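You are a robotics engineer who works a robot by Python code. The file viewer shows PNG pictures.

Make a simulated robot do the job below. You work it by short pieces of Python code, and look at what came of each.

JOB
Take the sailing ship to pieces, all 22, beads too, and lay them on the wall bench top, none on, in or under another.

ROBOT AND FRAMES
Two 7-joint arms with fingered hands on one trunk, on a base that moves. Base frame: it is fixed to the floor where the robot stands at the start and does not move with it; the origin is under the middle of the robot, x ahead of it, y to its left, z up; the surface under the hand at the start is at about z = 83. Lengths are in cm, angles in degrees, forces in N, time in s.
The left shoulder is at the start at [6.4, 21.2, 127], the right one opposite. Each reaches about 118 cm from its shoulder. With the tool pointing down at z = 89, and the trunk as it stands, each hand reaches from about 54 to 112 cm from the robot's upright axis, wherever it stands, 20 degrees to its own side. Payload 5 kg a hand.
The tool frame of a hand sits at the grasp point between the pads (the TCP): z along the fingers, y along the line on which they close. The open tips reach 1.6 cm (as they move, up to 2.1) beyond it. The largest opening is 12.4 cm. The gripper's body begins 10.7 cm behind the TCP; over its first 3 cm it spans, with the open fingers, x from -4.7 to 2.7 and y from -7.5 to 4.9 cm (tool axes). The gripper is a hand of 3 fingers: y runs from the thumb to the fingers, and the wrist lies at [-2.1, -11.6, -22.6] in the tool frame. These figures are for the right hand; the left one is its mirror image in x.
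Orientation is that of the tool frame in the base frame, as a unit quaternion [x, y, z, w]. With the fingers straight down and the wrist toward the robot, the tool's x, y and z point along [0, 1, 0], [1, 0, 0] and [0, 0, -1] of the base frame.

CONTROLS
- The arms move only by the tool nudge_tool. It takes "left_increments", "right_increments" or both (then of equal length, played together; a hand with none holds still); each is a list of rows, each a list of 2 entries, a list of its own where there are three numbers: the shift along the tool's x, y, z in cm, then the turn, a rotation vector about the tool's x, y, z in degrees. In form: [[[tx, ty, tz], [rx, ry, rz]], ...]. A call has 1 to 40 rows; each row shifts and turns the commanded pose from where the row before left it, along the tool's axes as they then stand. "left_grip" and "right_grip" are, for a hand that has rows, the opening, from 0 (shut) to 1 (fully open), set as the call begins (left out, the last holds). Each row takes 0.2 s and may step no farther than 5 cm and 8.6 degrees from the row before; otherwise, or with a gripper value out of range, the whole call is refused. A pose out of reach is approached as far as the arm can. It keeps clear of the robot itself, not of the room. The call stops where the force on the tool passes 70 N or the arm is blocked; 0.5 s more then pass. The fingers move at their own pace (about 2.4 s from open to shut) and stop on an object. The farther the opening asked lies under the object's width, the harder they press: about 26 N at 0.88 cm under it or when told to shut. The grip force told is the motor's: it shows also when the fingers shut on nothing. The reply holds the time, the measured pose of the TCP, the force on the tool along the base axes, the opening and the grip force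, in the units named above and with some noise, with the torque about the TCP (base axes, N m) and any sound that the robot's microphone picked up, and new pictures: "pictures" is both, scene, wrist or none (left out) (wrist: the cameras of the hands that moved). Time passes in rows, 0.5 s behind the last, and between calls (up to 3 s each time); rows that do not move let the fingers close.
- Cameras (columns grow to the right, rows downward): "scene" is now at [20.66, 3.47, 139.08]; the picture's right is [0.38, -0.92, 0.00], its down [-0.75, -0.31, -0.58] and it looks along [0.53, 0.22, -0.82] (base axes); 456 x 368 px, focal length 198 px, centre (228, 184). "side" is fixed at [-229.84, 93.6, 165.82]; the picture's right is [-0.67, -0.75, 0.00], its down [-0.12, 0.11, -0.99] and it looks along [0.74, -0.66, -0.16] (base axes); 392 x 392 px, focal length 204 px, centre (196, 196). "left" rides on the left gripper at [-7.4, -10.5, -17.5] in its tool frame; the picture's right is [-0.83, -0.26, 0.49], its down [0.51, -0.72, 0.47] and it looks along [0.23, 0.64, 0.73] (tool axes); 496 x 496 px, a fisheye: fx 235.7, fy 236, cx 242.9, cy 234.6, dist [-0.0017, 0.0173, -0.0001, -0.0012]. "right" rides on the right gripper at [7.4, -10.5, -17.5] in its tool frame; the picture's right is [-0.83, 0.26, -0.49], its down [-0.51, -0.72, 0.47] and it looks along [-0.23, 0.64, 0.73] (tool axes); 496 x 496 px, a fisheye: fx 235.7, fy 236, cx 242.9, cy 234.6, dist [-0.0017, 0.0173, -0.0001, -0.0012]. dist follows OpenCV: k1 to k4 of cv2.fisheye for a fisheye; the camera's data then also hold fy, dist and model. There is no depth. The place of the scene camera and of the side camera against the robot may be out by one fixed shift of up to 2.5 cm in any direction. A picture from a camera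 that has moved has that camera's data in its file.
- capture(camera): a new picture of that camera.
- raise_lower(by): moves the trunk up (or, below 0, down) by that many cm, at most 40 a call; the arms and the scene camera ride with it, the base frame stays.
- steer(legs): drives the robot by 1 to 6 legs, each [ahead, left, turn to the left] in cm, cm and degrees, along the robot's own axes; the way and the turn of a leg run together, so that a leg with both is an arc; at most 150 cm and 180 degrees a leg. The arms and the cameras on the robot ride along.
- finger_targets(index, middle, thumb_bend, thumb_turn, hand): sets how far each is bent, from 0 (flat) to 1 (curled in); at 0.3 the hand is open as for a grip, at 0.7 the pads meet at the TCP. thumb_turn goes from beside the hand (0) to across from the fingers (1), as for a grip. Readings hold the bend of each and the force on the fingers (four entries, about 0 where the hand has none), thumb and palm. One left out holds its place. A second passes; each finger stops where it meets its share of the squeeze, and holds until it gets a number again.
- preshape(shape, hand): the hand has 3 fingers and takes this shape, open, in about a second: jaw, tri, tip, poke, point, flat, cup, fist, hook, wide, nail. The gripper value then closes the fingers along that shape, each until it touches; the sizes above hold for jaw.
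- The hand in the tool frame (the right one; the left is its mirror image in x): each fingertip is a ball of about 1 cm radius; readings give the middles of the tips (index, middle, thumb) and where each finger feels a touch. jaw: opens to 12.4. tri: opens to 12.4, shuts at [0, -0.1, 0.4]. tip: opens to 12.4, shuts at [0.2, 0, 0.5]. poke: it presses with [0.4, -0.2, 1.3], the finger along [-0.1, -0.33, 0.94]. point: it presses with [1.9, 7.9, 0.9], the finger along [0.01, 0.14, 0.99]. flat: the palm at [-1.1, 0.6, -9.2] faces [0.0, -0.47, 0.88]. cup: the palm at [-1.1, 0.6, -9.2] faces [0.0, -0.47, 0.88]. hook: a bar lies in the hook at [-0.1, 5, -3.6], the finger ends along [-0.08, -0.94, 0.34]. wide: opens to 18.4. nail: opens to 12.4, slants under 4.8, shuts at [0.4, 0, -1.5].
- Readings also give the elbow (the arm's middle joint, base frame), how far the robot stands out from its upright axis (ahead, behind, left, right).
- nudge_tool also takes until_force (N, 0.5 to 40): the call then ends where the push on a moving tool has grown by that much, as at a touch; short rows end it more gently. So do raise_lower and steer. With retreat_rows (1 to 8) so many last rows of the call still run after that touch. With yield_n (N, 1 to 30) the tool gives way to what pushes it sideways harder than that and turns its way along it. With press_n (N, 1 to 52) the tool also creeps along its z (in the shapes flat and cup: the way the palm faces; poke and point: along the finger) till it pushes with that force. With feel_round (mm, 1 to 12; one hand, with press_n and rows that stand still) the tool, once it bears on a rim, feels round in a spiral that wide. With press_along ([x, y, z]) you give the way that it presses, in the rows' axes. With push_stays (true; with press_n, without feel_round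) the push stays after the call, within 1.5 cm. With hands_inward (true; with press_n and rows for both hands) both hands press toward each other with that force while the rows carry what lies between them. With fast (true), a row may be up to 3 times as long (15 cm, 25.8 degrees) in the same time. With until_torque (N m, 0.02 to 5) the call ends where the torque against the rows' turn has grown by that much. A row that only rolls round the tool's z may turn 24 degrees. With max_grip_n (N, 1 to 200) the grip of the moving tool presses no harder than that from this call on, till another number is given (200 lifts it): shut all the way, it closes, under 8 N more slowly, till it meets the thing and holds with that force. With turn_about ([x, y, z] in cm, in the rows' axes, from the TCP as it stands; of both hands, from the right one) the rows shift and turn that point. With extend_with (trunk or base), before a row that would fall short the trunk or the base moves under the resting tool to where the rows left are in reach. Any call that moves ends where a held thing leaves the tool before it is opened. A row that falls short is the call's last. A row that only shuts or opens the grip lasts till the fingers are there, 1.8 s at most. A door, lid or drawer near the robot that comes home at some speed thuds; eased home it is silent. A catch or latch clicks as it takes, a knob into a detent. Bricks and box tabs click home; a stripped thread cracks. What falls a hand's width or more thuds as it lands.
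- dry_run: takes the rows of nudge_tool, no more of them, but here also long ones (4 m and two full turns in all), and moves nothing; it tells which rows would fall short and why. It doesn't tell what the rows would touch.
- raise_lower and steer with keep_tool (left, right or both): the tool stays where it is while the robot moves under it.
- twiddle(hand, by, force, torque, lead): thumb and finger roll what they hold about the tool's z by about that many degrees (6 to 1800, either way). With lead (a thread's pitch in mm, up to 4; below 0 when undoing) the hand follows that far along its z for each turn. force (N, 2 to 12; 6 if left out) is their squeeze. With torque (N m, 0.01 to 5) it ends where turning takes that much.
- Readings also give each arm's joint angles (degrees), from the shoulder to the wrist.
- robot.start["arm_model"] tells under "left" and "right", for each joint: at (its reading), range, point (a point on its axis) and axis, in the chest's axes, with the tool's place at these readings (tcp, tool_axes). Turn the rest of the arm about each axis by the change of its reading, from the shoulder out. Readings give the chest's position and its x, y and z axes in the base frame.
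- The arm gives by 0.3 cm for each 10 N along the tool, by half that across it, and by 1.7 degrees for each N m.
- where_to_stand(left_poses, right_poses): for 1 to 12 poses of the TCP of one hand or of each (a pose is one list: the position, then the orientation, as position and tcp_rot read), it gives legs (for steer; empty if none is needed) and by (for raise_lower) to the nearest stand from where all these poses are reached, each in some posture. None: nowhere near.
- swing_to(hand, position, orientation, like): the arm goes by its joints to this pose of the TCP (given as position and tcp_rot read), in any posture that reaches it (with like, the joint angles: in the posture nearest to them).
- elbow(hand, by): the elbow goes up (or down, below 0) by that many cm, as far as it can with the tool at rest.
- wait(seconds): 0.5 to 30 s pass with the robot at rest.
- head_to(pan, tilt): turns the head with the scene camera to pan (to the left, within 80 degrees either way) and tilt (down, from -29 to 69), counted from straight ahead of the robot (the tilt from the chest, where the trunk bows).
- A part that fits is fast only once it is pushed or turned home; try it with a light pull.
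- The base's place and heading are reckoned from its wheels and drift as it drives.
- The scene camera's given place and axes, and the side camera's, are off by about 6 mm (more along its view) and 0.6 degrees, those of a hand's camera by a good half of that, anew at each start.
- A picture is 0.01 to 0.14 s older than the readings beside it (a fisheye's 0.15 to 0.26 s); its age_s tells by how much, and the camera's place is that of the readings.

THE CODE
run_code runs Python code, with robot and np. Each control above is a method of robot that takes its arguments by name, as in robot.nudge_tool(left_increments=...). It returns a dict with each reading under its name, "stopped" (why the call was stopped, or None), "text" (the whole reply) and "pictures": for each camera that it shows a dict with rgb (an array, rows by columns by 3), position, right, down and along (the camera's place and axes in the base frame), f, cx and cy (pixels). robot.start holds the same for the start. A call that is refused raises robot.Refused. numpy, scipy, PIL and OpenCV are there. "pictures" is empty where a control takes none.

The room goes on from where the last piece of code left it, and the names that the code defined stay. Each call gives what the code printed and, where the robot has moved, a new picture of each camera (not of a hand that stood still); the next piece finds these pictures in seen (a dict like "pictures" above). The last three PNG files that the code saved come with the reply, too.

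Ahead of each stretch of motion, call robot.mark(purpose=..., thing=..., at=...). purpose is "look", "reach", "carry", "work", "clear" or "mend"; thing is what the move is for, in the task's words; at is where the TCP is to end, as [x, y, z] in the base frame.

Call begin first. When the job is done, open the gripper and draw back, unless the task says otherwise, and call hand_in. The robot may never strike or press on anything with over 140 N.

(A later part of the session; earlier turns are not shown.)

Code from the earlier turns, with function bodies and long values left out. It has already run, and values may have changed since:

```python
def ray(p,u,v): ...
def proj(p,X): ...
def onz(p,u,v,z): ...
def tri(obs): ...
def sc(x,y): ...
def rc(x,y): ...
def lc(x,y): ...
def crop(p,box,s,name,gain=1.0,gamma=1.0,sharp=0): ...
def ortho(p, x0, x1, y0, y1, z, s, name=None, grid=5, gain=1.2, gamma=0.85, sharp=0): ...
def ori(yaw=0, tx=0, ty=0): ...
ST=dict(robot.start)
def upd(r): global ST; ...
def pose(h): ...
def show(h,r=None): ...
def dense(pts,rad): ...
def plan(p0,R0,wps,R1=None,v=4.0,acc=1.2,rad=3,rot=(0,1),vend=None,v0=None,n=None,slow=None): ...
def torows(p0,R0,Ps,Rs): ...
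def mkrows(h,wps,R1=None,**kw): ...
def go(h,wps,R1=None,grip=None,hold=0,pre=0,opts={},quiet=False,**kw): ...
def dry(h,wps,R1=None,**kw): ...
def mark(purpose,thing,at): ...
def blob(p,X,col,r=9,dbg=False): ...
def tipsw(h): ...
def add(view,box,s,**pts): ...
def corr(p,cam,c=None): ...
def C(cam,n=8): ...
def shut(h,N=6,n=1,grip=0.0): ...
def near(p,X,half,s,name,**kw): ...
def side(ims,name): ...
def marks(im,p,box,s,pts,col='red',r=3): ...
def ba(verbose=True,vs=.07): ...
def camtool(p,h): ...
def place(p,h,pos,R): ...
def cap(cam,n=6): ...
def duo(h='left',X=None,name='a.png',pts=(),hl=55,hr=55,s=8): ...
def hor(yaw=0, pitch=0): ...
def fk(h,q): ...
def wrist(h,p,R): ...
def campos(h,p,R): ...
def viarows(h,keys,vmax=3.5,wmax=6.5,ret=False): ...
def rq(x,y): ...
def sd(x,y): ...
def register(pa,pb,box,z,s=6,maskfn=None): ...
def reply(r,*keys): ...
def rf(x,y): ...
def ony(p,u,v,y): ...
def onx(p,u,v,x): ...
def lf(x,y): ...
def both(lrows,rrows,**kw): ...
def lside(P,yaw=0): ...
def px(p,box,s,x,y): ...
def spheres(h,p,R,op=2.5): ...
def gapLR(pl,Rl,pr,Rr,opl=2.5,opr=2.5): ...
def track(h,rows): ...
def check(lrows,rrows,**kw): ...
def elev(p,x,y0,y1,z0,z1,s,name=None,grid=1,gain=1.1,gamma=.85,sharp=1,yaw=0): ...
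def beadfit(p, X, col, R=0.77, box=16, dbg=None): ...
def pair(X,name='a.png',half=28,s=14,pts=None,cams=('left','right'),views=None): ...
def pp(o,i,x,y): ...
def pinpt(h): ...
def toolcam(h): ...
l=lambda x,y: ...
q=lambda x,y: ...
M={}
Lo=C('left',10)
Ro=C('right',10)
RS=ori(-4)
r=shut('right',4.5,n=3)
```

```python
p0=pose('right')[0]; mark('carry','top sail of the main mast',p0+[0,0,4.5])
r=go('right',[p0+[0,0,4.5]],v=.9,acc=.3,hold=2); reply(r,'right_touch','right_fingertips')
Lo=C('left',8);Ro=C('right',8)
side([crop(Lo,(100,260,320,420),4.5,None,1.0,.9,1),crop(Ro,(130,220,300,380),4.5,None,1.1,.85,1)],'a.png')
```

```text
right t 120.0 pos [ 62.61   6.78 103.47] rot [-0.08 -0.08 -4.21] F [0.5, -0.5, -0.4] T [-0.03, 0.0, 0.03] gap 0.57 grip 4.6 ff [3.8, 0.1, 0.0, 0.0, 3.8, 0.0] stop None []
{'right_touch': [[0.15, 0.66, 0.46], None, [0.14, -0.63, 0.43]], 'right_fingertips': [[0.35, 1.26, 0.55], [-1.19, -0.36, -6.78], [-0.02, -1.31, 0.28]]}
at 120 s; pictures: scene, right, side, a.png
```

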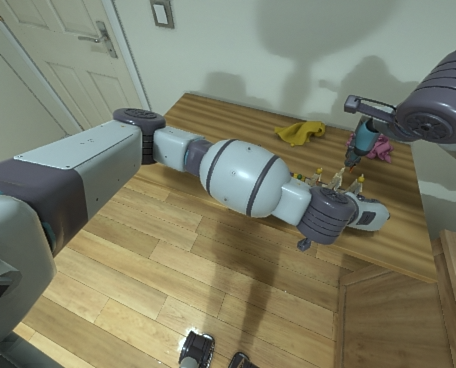

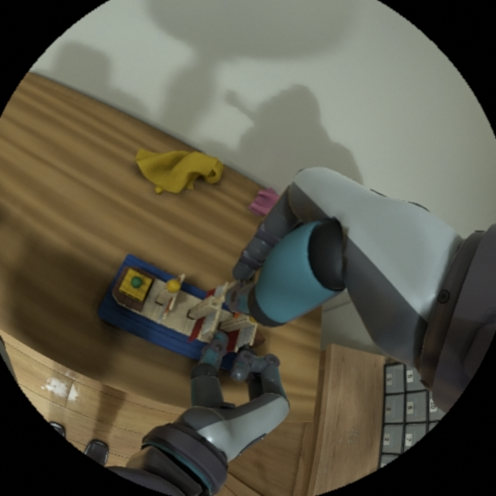

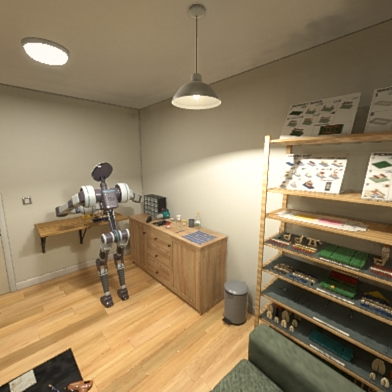

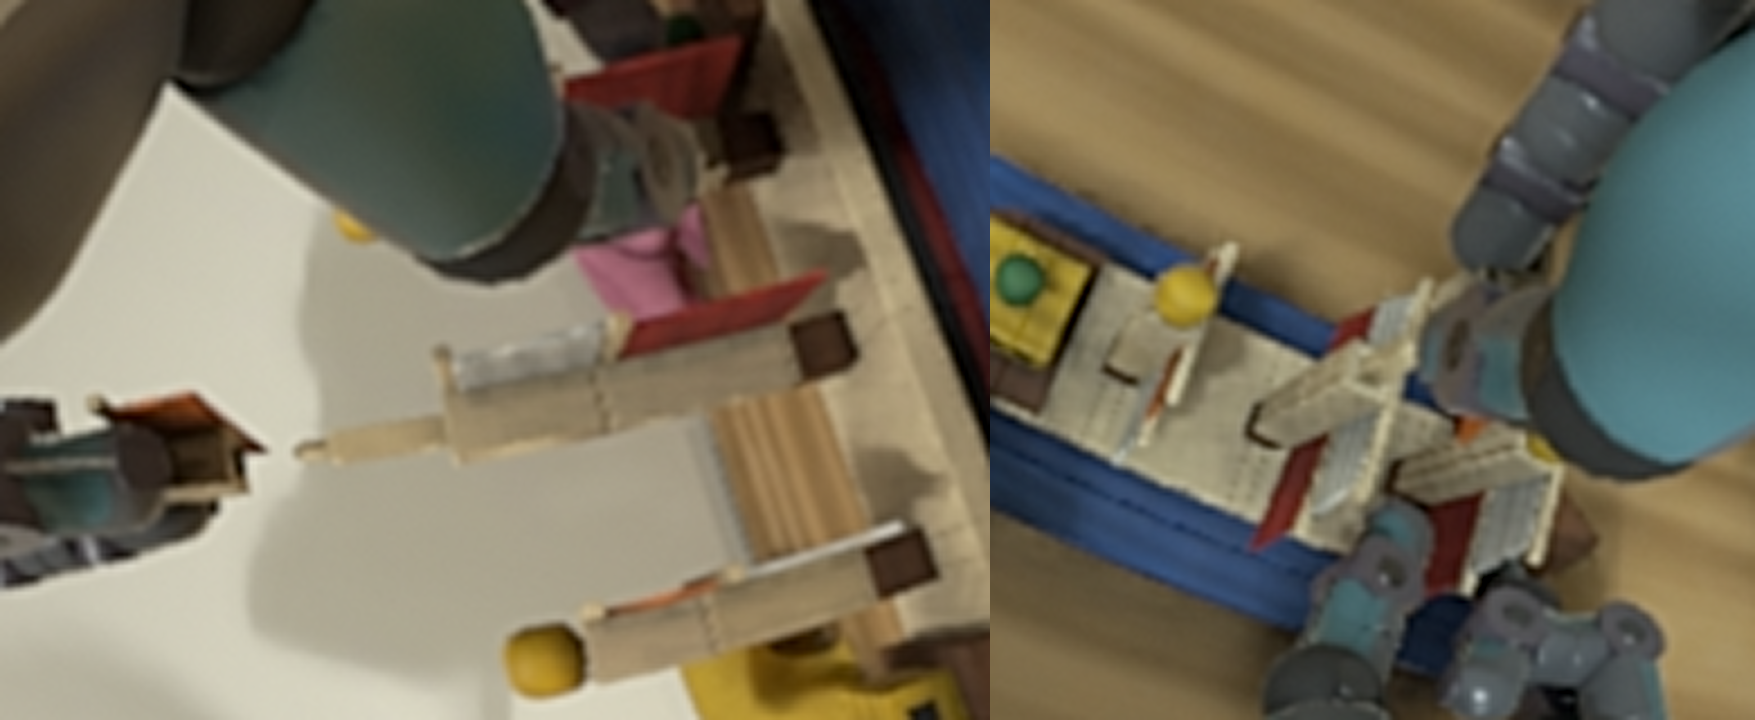

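```python
X=np.array([77,12,85.55]); mark('carry','top sail of the main mast',X)
r=go('right',[[72,9,103.5],[77,12,92],[77,12,86.1]],ori(-2),v=3.5,acc=.9,rad=5)
r=go('right',[[77,12,85.0]],v=.15,opts=dict(until_force=1.2),hold=0); reply(r,'right_touch','right_fingertips','right_elbow')
q=C('right',6); near(q,pose('right')[0],60,7,'a.png')
```

```text
right t 122.9 pos [77.05 12.11 86.05] rot [ 0.    0.16 -1.94] F [-0.1, -0.7, 0.4] T [-0.02, -0.02, 0.02] gap 0.85 grip 4.5 ff [4.2, 0.1, 0.0, 0.0, 4.1, 0.1] stop None []
right t 124.7 pos [77.09 12.1  85.48] rot [ 0.    0.16 -1.94] F [-0.3, -0.3, -0.1] T [-0.02, 0.0, -0.01] gap 0.9 grip 4.5 ff [3.0, 0.0, 0.1, 0.0, 2.9, 0.0] stop stopped in row 7 (right hand): the force on the tool changed by as much as was asked; the commanded pose now lies on the row's line, as far along as the tool got []
{'right_touch': [[0.3, 0.6, 0.39], None, [-0.03, -0.72, 0.38]], 'right_fingertips': [[0.28, 1.21, 0.52], [-1.19, -0.36, -6.78], [0.01, -1.25, 0.28]], 'right_elbow': [42.15, -27.35, 106.15]}
a.png box (183, 222) s 7
at 125 s; pictures: scene, right, side, a.png
```

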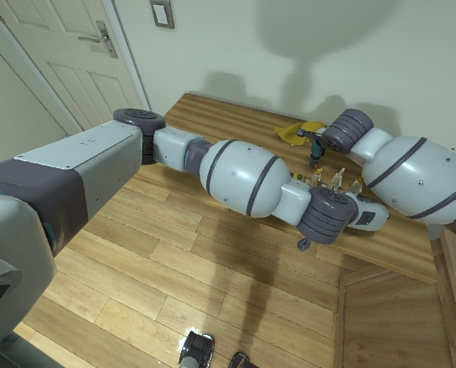

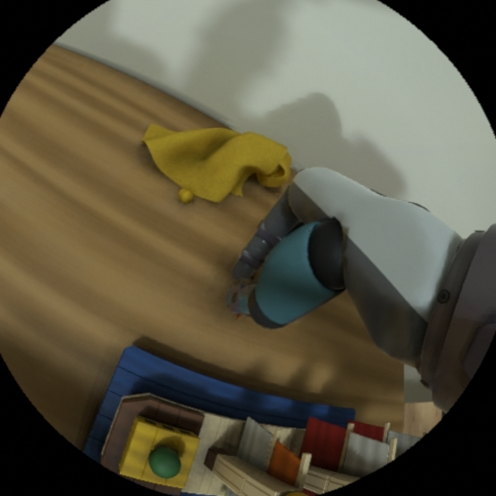

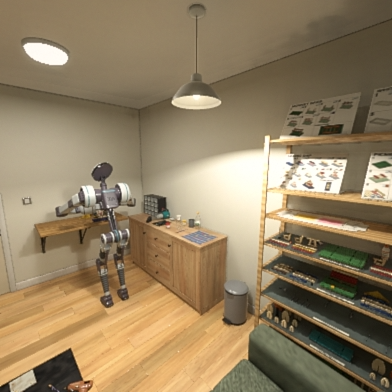

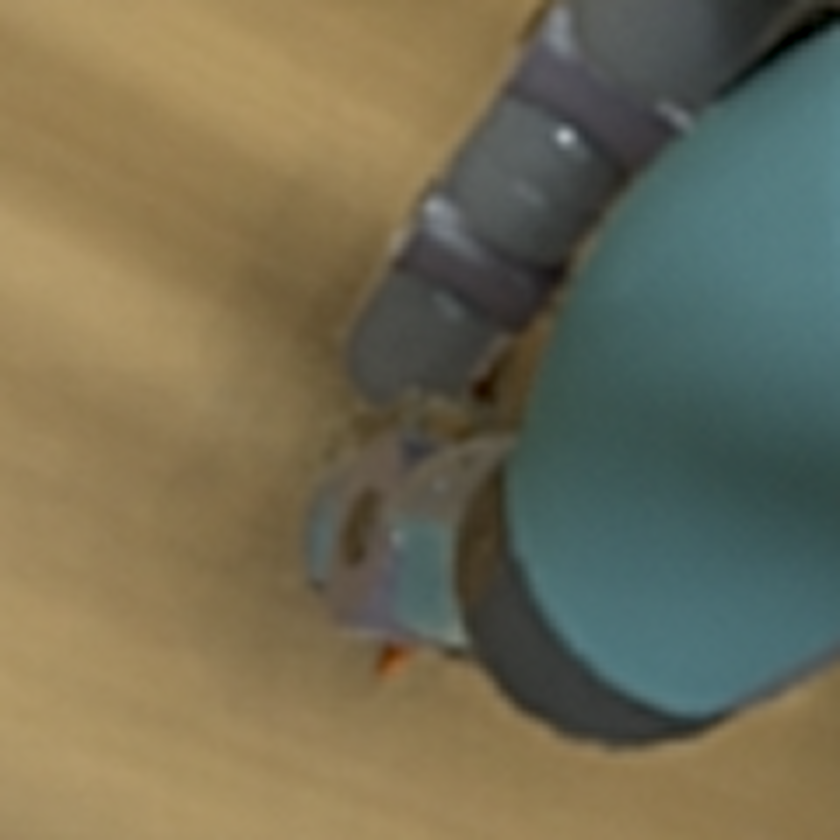

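```python
mark('clear','top sail of the main mast',[77,12,90])
X=np.array([62.72,6.85,96.3])
mark('reach','middle sail of the main mast',X)
p0=pose('right')[0]
r=go('right',[p0+[0,0.1,6],[75,10.5,102.5],[62.75,6.85,103],[62.75,6.85,99.0]],RS,grip=.18,pre=2,v=3.5,acc=.8,rad=[4,5,2.5],v0=(1,1.5),hold=3)
Lo=C('left',8);Ro=C('right',8)
O=pair([62.7,6.7,96.4],half=40,s=10,views=(Lo,Ro),pts=[[62.7,6.7,96.4]]+list(tipsw('right')[[0,2]]))
ortho(Ro,57,68,3,15,96.4,70,'b.png',grid=1,sharp=1,gain=1.1)
```

```text
right t 129.7 pos [62.7   6.99 98.88] rot [ 0.16 -0.32 -4.05] F [-0.3, 0.1, -0.6] T [-0.02, 0.02, -0.02] gap 2.19 grip 0.0 ff [0.0, 0.1, 0.1, 0.0, 0.0, 0.0] stop None []
left mark at 412 407
left mark at 238 512
left mark at 161 445
right mark at 1208 413
right mark at 1324 154
right mark at 1217 550
at 130 s; pictures: scene, right, side, a.png, b.png
```

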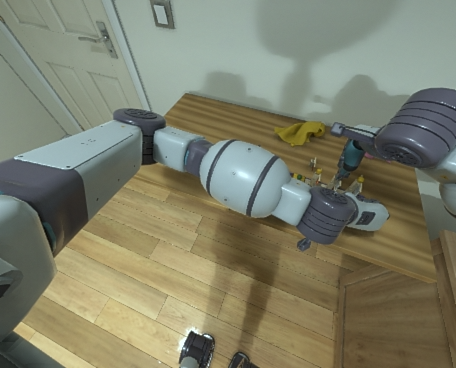

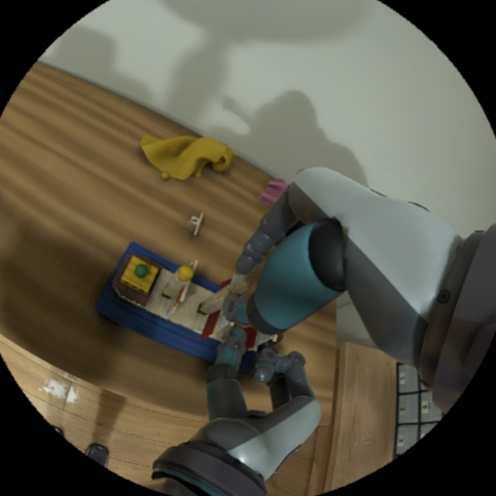

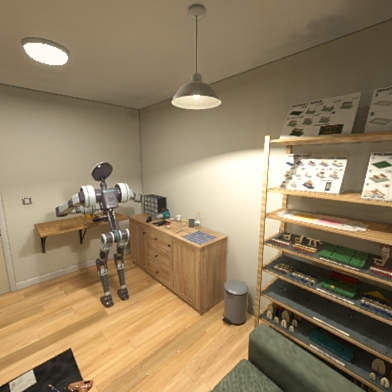

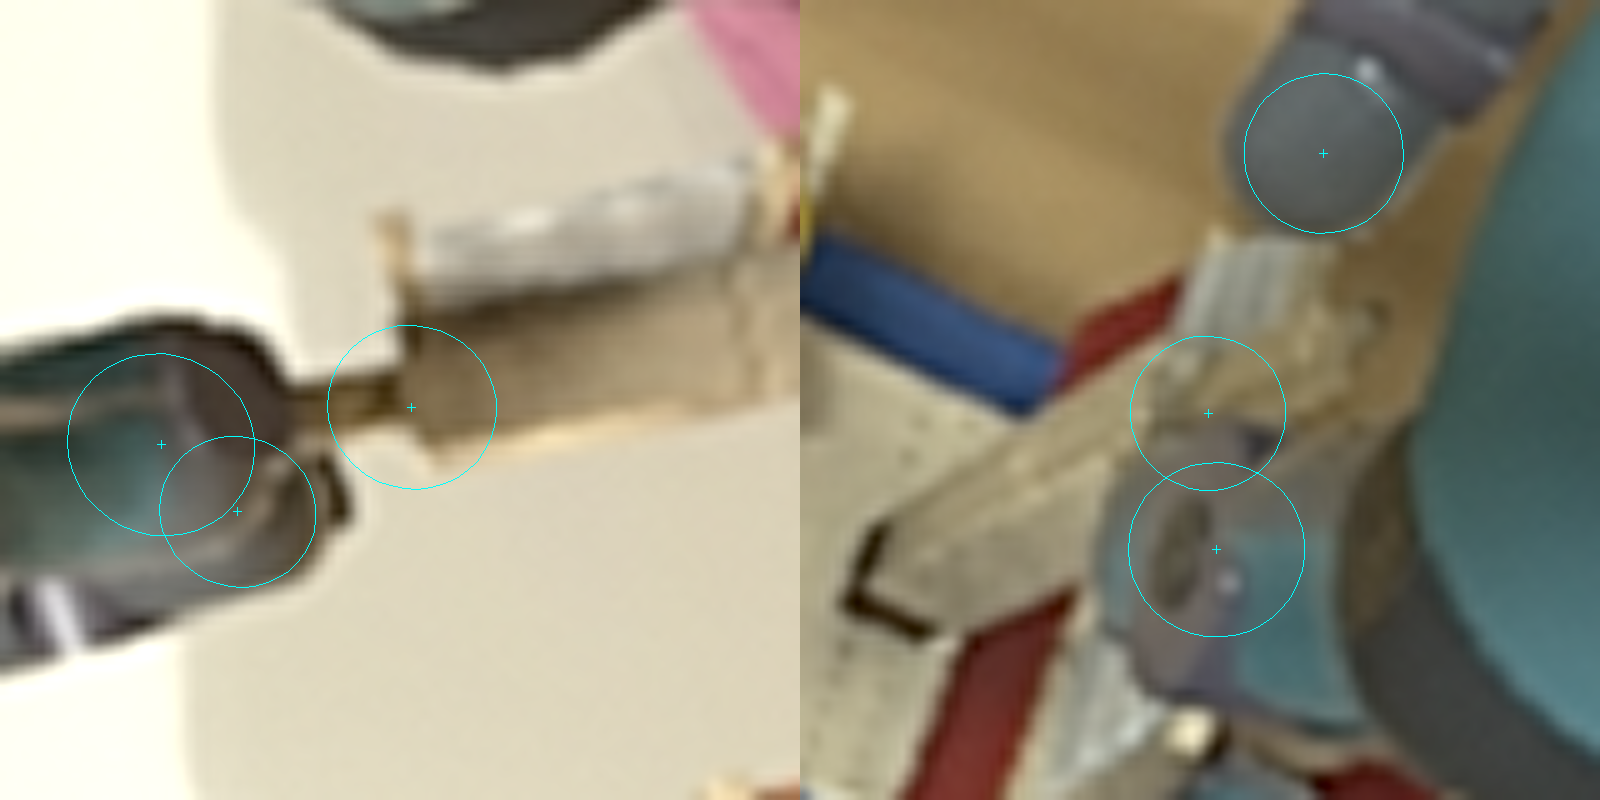

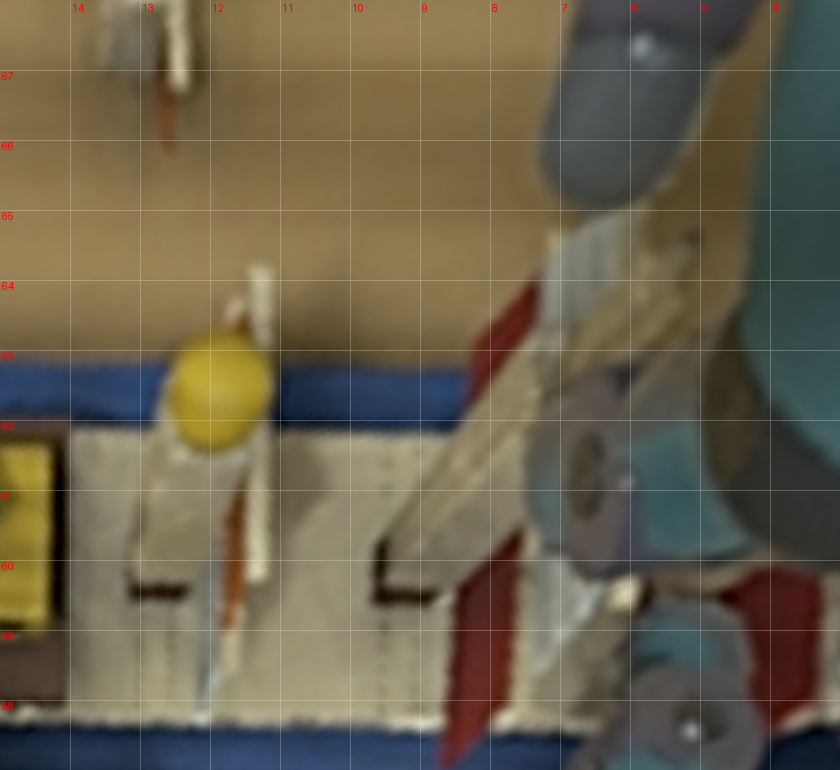

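```python
def held(h,lo=1.2):
    f=ST[h+'_finger forces']; return f[0]>lo and f[4]>lo
r=go('right',[[62.72,6.85,96.33]],RS,v=.9,acc=.4)
r=shut('right',4.5,n=3); reply(r,'right_touch','right_fingertips','right_mean force')
if held('right'):
    p0=pose('right')[0]; zg=p0[2]-93.33
    X=np.array([77,6,82.95+zg]); mark('carry','middle sail of the main mast',X)
    r=go('right',[p0+[0,0,7.6]],v=1.3,acc=.4,hold=0)
    Lo=C('left',4); crop(Lo,(100,260,320,420),4.5,'a.png',1.0,.9,1)
```

```text
right t 131.0 pos [62.86  6.42 96.38] rot [-0.08  0.08 -3.89] F [0.2, 0.2, -0.7] T [0.0, -0.04, -0.01] gap 2.19 grip 0.1 ff [0.1, 0.1, 0.0, 0.1, 0.0, 0.0] stop None []
right t 132.8 pos [62.87  6.42 96.4 ] rot [-0.08  0.08 -3.89] F [0.5, 0.2, 0.3] T [0.01, -0.01, 0.0] gap 0.93 grip 4.9 ff [4.7, 0.0, 0.1, 0.0, 4.6, 0.0] stop None []
  tips [[64.41, 6.53, 95.84], [62.34, 5.25, 103.04], [61.44, 6.53, 95.95]]
{'right_touch': [[0.21, 0.85, 0.51], None, [0.09, -0.49, 0.47]], 'right_fingertips': [[0.22, 1.53, 0.56], [-1.21, -0.46, -6.64], [0.01, -1.43, 0.45]], 'right_mean force': [-0.01, -0.1, 0.06]}
right t 134.9 pos [ 62.67   6.5  104.05] rot [-0.08  0.08 -3.89] F [-0.8, -0.6, -0.1] T [-0.01, -0.02, 0.03] gap 0.93 grip 4.7 ff [4.6, 0.0, 0.0, 0.0, 4.7, 0.1] stop None []
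at 135 s; pictures: scene, right, side, a.png
```

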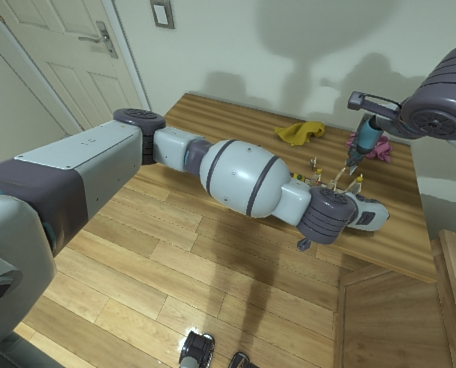

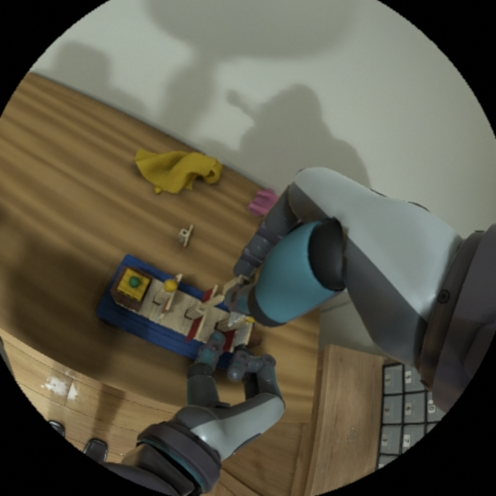

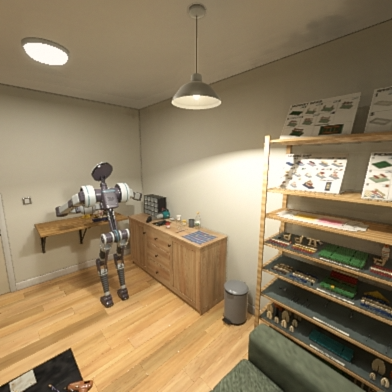

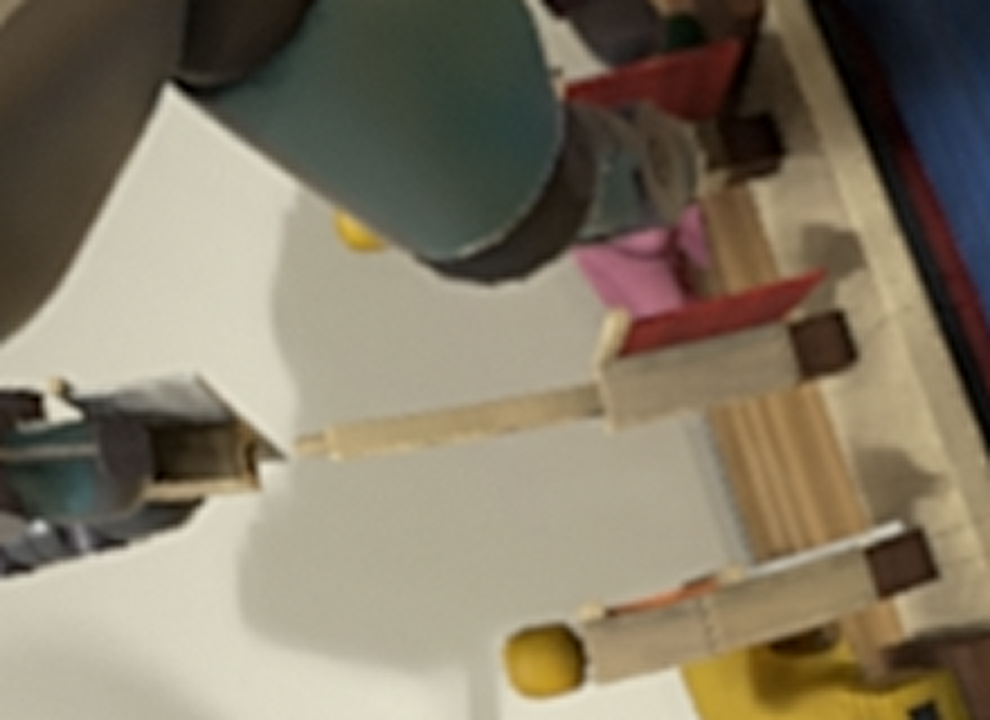

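```python
ERR={'left':np.zeros(3),'right':np.array([-.1,-.14,.05])}
_go=go
def go(h,wps,R1=None,**kw):
    # aims with the arm's known lag between command and reading
    wps=[np.array(w,float) for w in wps]; tgt=wps[-1].copy(); c=.6*ERR[h] if np.linalg.norm(tgt[:2]-pose(h)[0][:2])>.02 or kw.pop('comp',False) else np.zeros(3)
    kw.pop('comp',None)
    r=_go(h,[w+c for w in wps],R1,**kw)
    if not r['stopped']: ERR[h]=np.clip(.9*(ERR[h]+pose(h)[0]-tgt-c),-.35,.35)
    else: ERR[h]=ERR[h]*[1,1,0]
    return r
def setdown(h,X,R1,via,thing,v=3.5,rad=5,F=1.3,over=.5):
    X=np.array(X,float); mark('carry',thing,X)
    go(h,list(via)+[X+[0,0,over]],R1,v=v,acc=.9,rad=rad)
    return go(h,[pose(h)[0]-[0,0,over+.45]],v=.2,opts=dict(until_force=F))
r=setdown('right',X,ori(-2),[[72,6.3,104],[77,6,93]],'middle sail of the main mast')
reply(r,'right_elbow')
```

```text
right t 137.7 pos [77.02  6.08 86.37] rot [-0.24  0.24 -2.27] F [0.2, -0.7, 0.2] T [0.0, 0.03, 0.02] gap 0.93 grip 4.6 ff [4.6, 0.0, 0.0, 0.1, 4.6, 0.0] stop None []
right t 139.0 pos [76.76  6.12 86.18] rot [-0.32  0.16 -2.27] F [-0.1, -0.4, 0.9] T [0.02, 0.0, -0.01] gap 0.94 grip 4.7 ff [4.8, 0.0, 0.0, 0.0, 5.0, 0.0] stop stopped in row 4 (right hand): the force on the tool changed by as much as was asked; the commanded pose now lies on the row's line, as far along as the tool got []
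{'right_elbow': [39.27, -31.41, 107.71]}
at 139 s; pictures: scene, right, side
```

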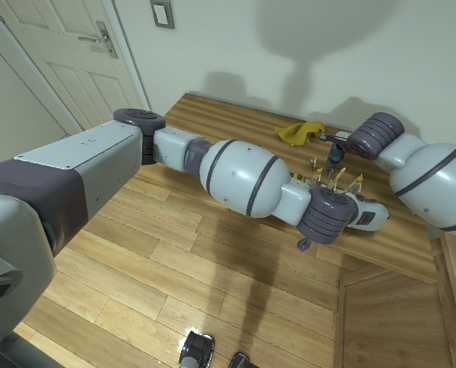

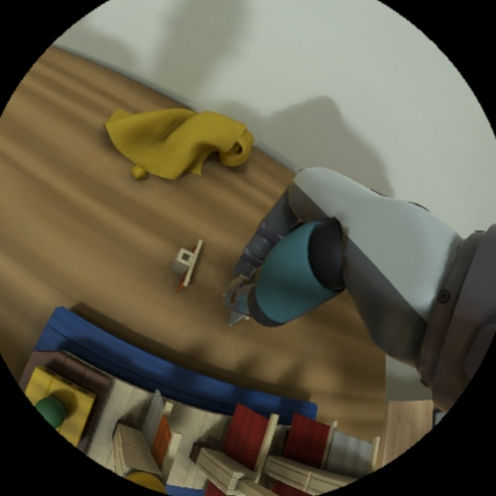

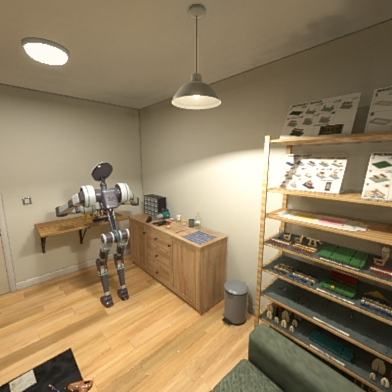

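```python
mark('clear','middle sail of the main mast',[77,6,91])
mark('reach','top sail of the fore mast',[62.75,1.9,96.4])
p0=pose('right')[0]
r=go('right',[p0+[0,0.1,6],[74,3,101.5],[62.8,1.9,102],[62.8,1.9,99.6]],RS,grip=.2,pre=2,v=3.5,acc=.8,rad=[4,5,2],v0=(1,1.5),hold=3); show('left',r)
Lo=C('left',8);Ro=C('right',8)
O=pair([62.7,1.7,96.4],half=40,s=10,views=(Lo,Ro),pts=[[62.7,1.7,97.25]]+list(tipsw('right')[[0,2]]))
ortho(Ro,57,68,-2,10,96.3,70,'b.png',grid=1,sharp=1,gain=1.1)
```

```text
right t 143.7 pos [62.99  1.78 99.64] rot [ 0.16  0.16 -3.56] F [1.2, -0.1, 0.5] T [0.02, 0.02, 0.03] gap 2.4 grip 0.1 ff [0.0, 0.0, 0.0, 0.0, 0.0, 0.0] stop None []
left t 143.7 pos [59.61  1.06 91.64] rot [ 43.46 -42.35 -81.18] F [0.4, -0.1, -0.3] T [-0.03, -0.01, -0.02] gap 1.21 grip 0.0 ff [0.0, 0.1, 0.0, 0.1, 0.1, 0.0] stop None []
left mark at 326 420
left mark at 192 545
left mark at 89 389
right mark at 1248 387
right mark at 1390 97
right mark at 1277 516
at 144 s; pictures: scene, right, side, a.png, b.png
```

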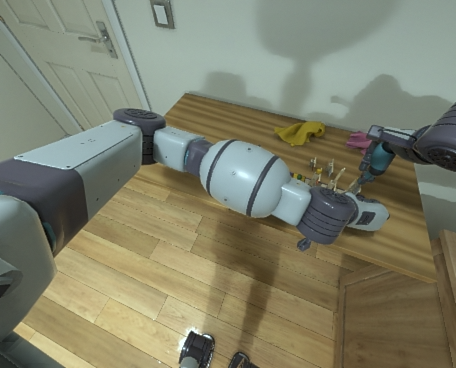

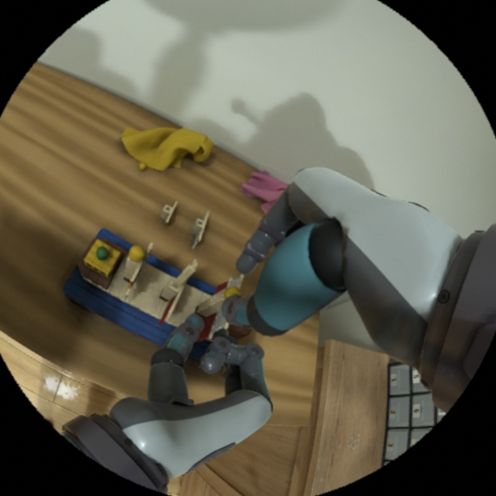

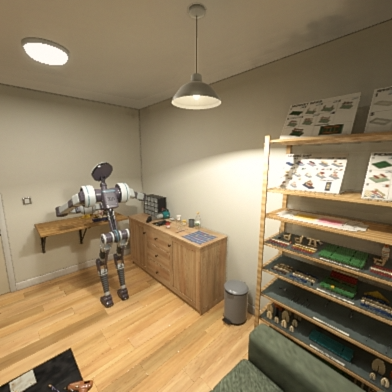

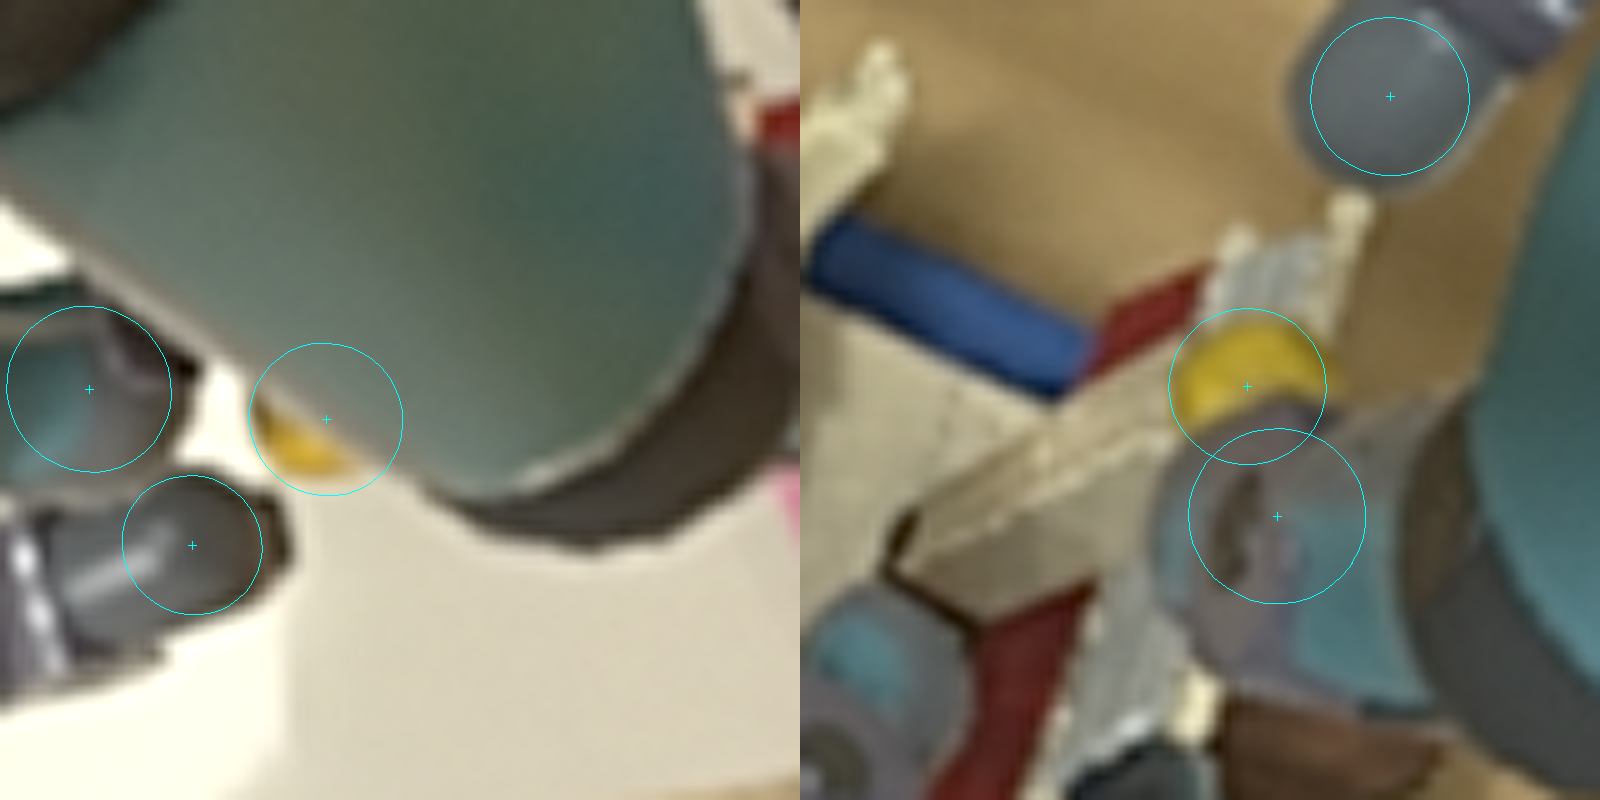

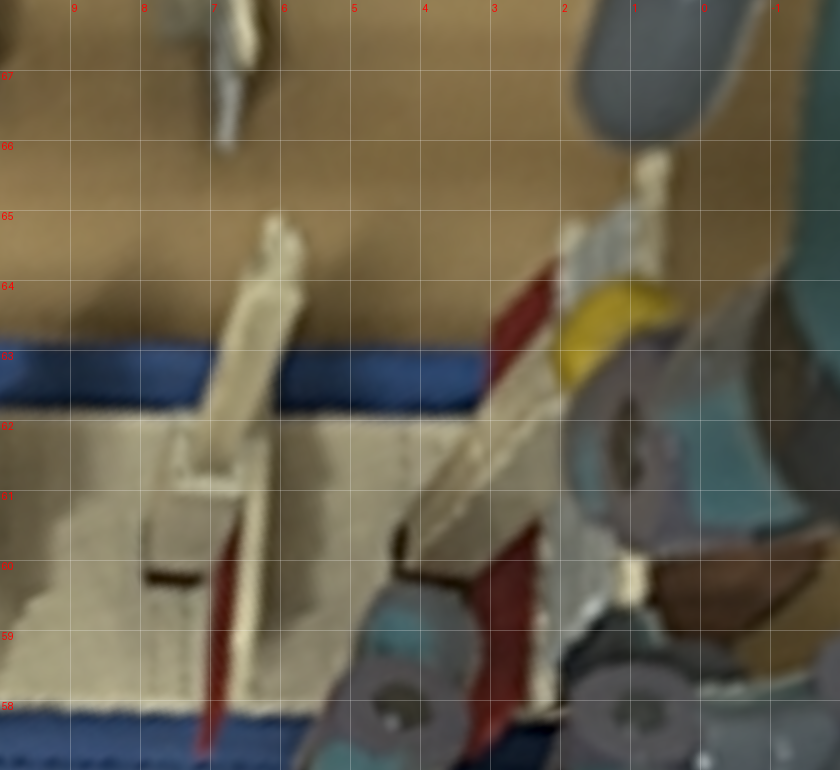

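```python
RS=ori(-6)
r=go('right',[[62.7,1.65,97.5],[62.7,1.65,96.3]],RS,v=.9,acc=.4,rad=1); reply(r,'right_touch')
r=shut('right',12,n=3); reply(r,'right_touch','right_fingertips','right_mean force')
O=pair([62.7,1.6,96.4],half=40,s=10,pts=list(tipsw('right')[[0,2]])); print(tipsw('left'))
```

```text
right t 145.3 pos [62.7   1.54 96.38] rot [ 0.16 -0.32 -6.  ] F [0.6, 1.1, 0.1] T [-0.01, 0.01, -0.01] gap 2.4 grip 0.0 ff [0.0, 0.1, 0.0, 0.1, 0.0, 0.0] stop None []
{'right_touch': None}
right t 146.6 pos [62.66  1.52 96.35] rot [ 0.16 -0.32 -5.91] F [-0.4, 0.0, -0.3] T [0.04, 0.0, -0.03] gap 0.99 grip 12.1 ff [8.1, 0.0, 0.0, 0.1, 8.2, 0.1] stop None []
  tips [[64.23, 1.66, 95.81], [62.02, 0.24, 102.25], [61.19, 1.64, 96.01]]
{'right_touch': [[0.2, 0.78, 0.45], None, [0.15, -0.44, 0.32]], 'right_fingertips': [[0.3, 1.54, 0.55], [-1.32, -0.47, -5.91], [-0.03, -1.48, 0.33]], 'right_mean force': [-0.09, 0.1, -0.06]}
left mark at 479 461
left mark at 431 342
right mark at 1206 283
right mark at 1159 567
[[59.97 -0.51 91.12]
 [55.65  1.41 95.94]
 [59.81  2.75 91.49]]
at 147 s; pictures: scene, right, side, a.png
```

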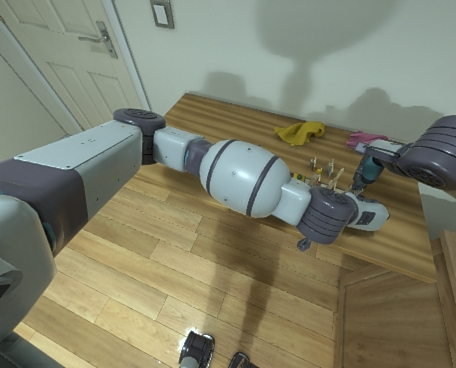

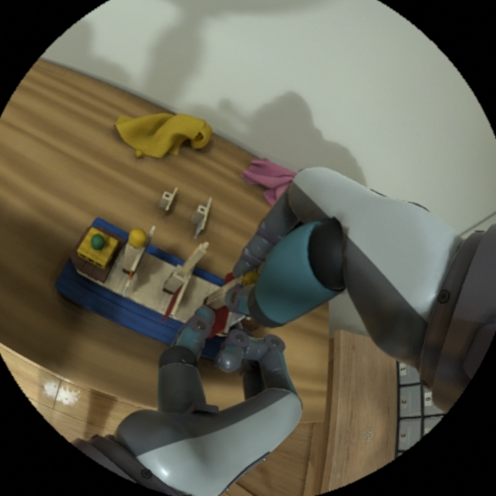

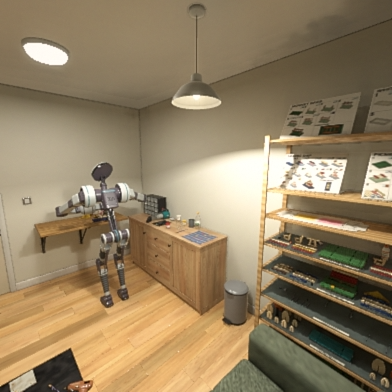

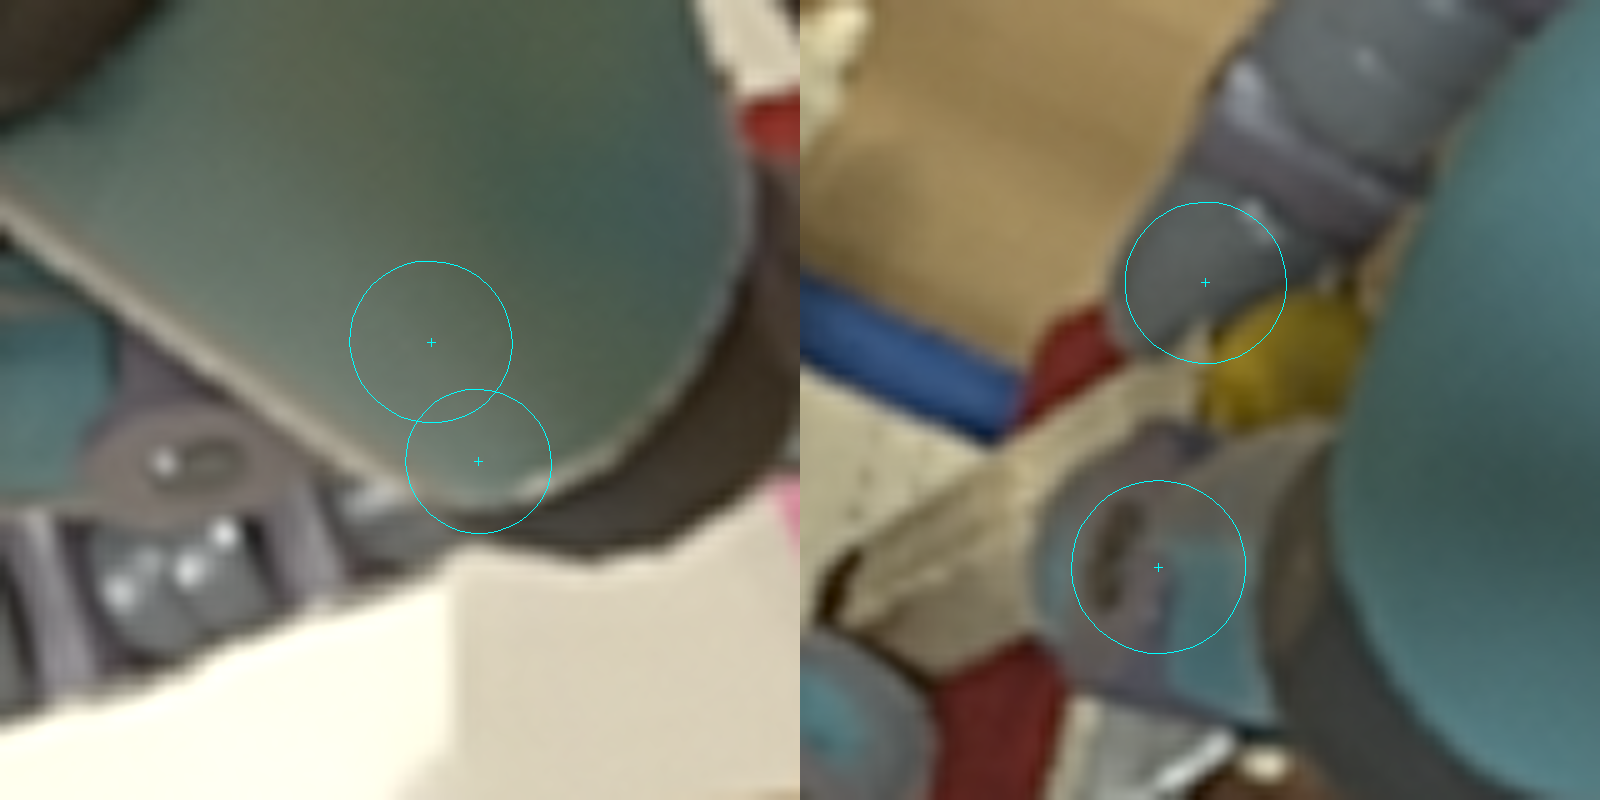

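```python
print(pose('left'),pose('right'))
print(ST.keys())
```

```text
(array([59.61,  1.06, 91.63]), array([[ 0.57,  0.02,  0.82],
       [ 0.01, -1.  ,  0.02],
       [ 0.82, -0.  , -0.57]])) (array([62.66,  1.52, 96.35]), array([[ 0.1 ,  0.99,  0.01],
       [ 0.99, -0.1 ,  0.  ],
       [ 0.  ,  0.01, -1.  ]]))
dict_keys(['stopped', 'text', 'time_s', 'left_position', 'left_tcp_rot', 'left_ft_force', 'left_wrist_torque', 'left_finger_gap', 'left_grasp_force', 'left_shape', 'left_bend', 'left_finger forces', 'left_fingertips', 'left_joint angles', 'left_elbow', 'right_position', 'right_tcp_rot', 'right_ft_force', 'right_wrist_torque', 'right_finger_gap', 'right_grasp_force', 'right_shape', 'right_bend', 'right_finger forces', 'right_fingertips', 'right_joint angles', 'right_elbow', 'trunk travel left (down, up)', 'robot x, y, heading', 'stands out', 'chest position', 'chest axes', 'head pan, tilt', 'pictures', 'arm_model', "left joints allow a turn about the tool's z of", 'left_mean force', 'right_mean force', 'left_touch', "right joints allow a turn about the tool's z of", 'right_touch', 'stopped in row 7 (right hand)', 'stopped in row 4 (right hand)'])
at 147 s; pictures: none, as the robot has not moved
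```

```python
from PIL import Image
pl=C('left',6); pr=C('right',6); ps=C('scene',6)
a=crop(pl,(0,0,496,496),2,'a.png'); b=crop(pr,(0,0,496,496),2,'b.png'); c=crop(ps,(0,0,456,368),2,'c.png')
print(tipsw('left'),tipsw('right'))
```

```text
[[59.97 -0.51 91.12]
 [55.65  1.41 95.94]
 [59.81  2.75 91.49]] [[ 64.23   1.66  95.81]
 [ 62.02   0.24 102.25]
 [ 61.19   1.64  96.01]]
at 147 s; pictures: a.png, b.png, c.png
```

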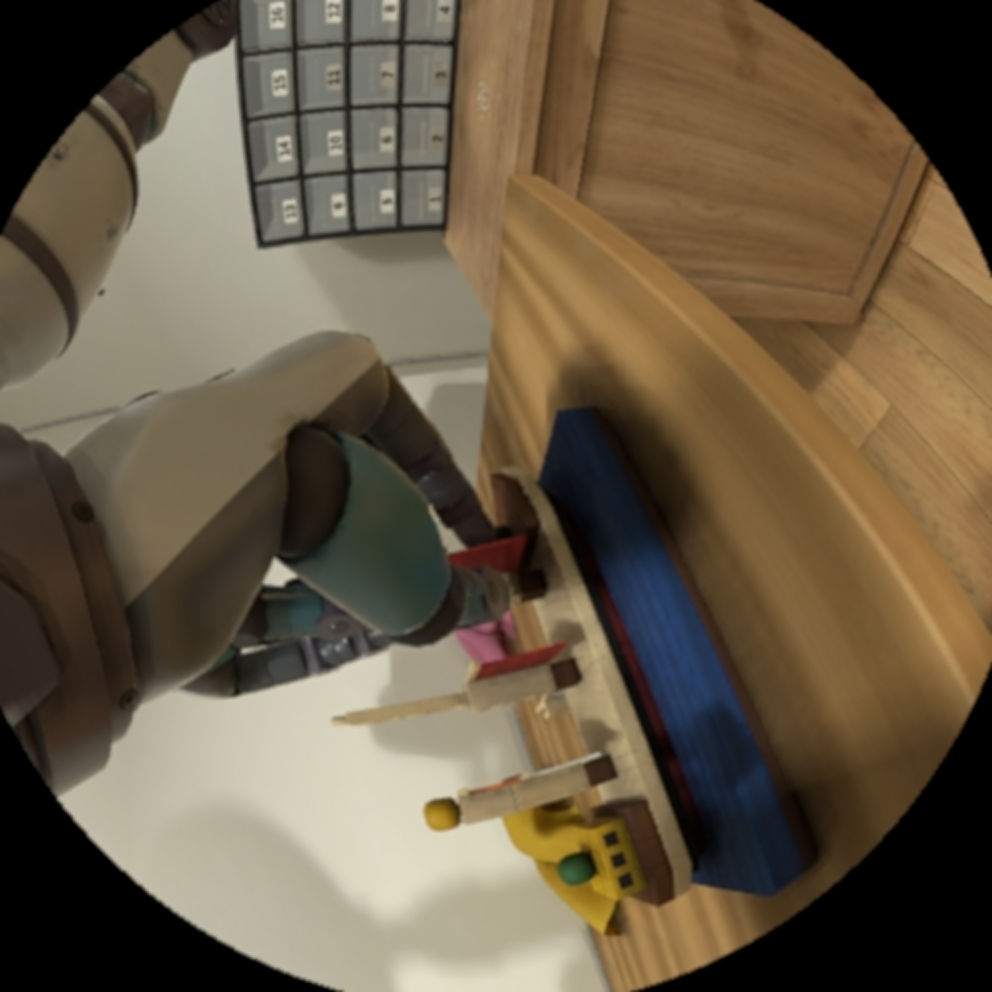

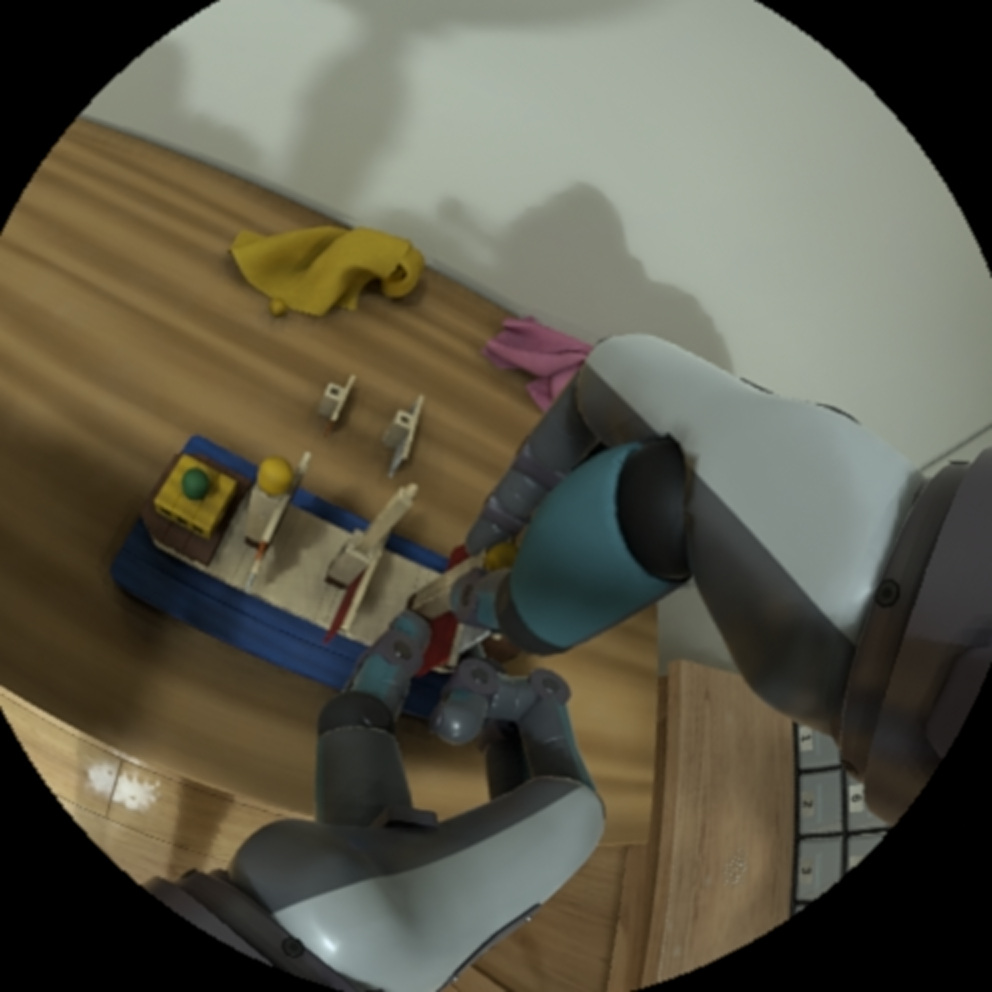

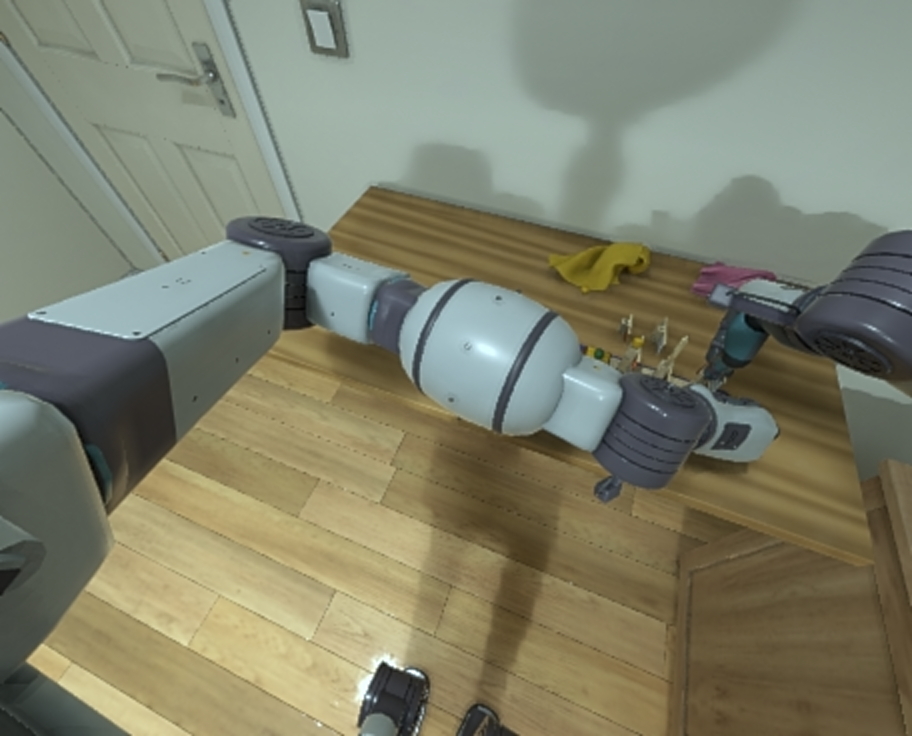

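```python
mark('reach','fore mast lower sail',pose('left')[0])
r=shut('left',14,n=3)
show('right')
pl=C('left',6); pr=C('right',6)
a=near(pl,np.array([61,1.2,91.5]),60,6,None,gain=1.3,gamma=.8); b=near(pr,np.array([62.6,1.5,95.5]),60,6,None,gain=1.3,gamma=.8); side([a,b],'a.png')
```

```text
left t 148.3 pos [59.59  1.04 91.64] rot [ 43.46 -42.35 -81.18] F [-0.3, -0.4, 0.4] T [-0.09, 0.02, -0.01] gap 0.01 grip 14.1 ff [10.1, 0.0, 0.0, 0.0, 9.6, 0.1] stop None []
  tips [[59.75, 1.02, 91.12], [55.0, 1.32, 96.47], [59.82, 1.85, 91.64]]
right t 148.3 pos [62.66  1.51 96.36] rot [ 0.16 -0.32 -6.  ] F [-0.2, -0.1, -0.5] T [0.02, -0.01, 0.0] gap 0.85 grip 12.2 ff [7.8, 0.0, 0.0, 0.1, 7.9, 0.1] stop None []
None box (177, 227) s 6
None box (178, 226) s 6
at 148 s; pictures: scene, left, side, a.png
```

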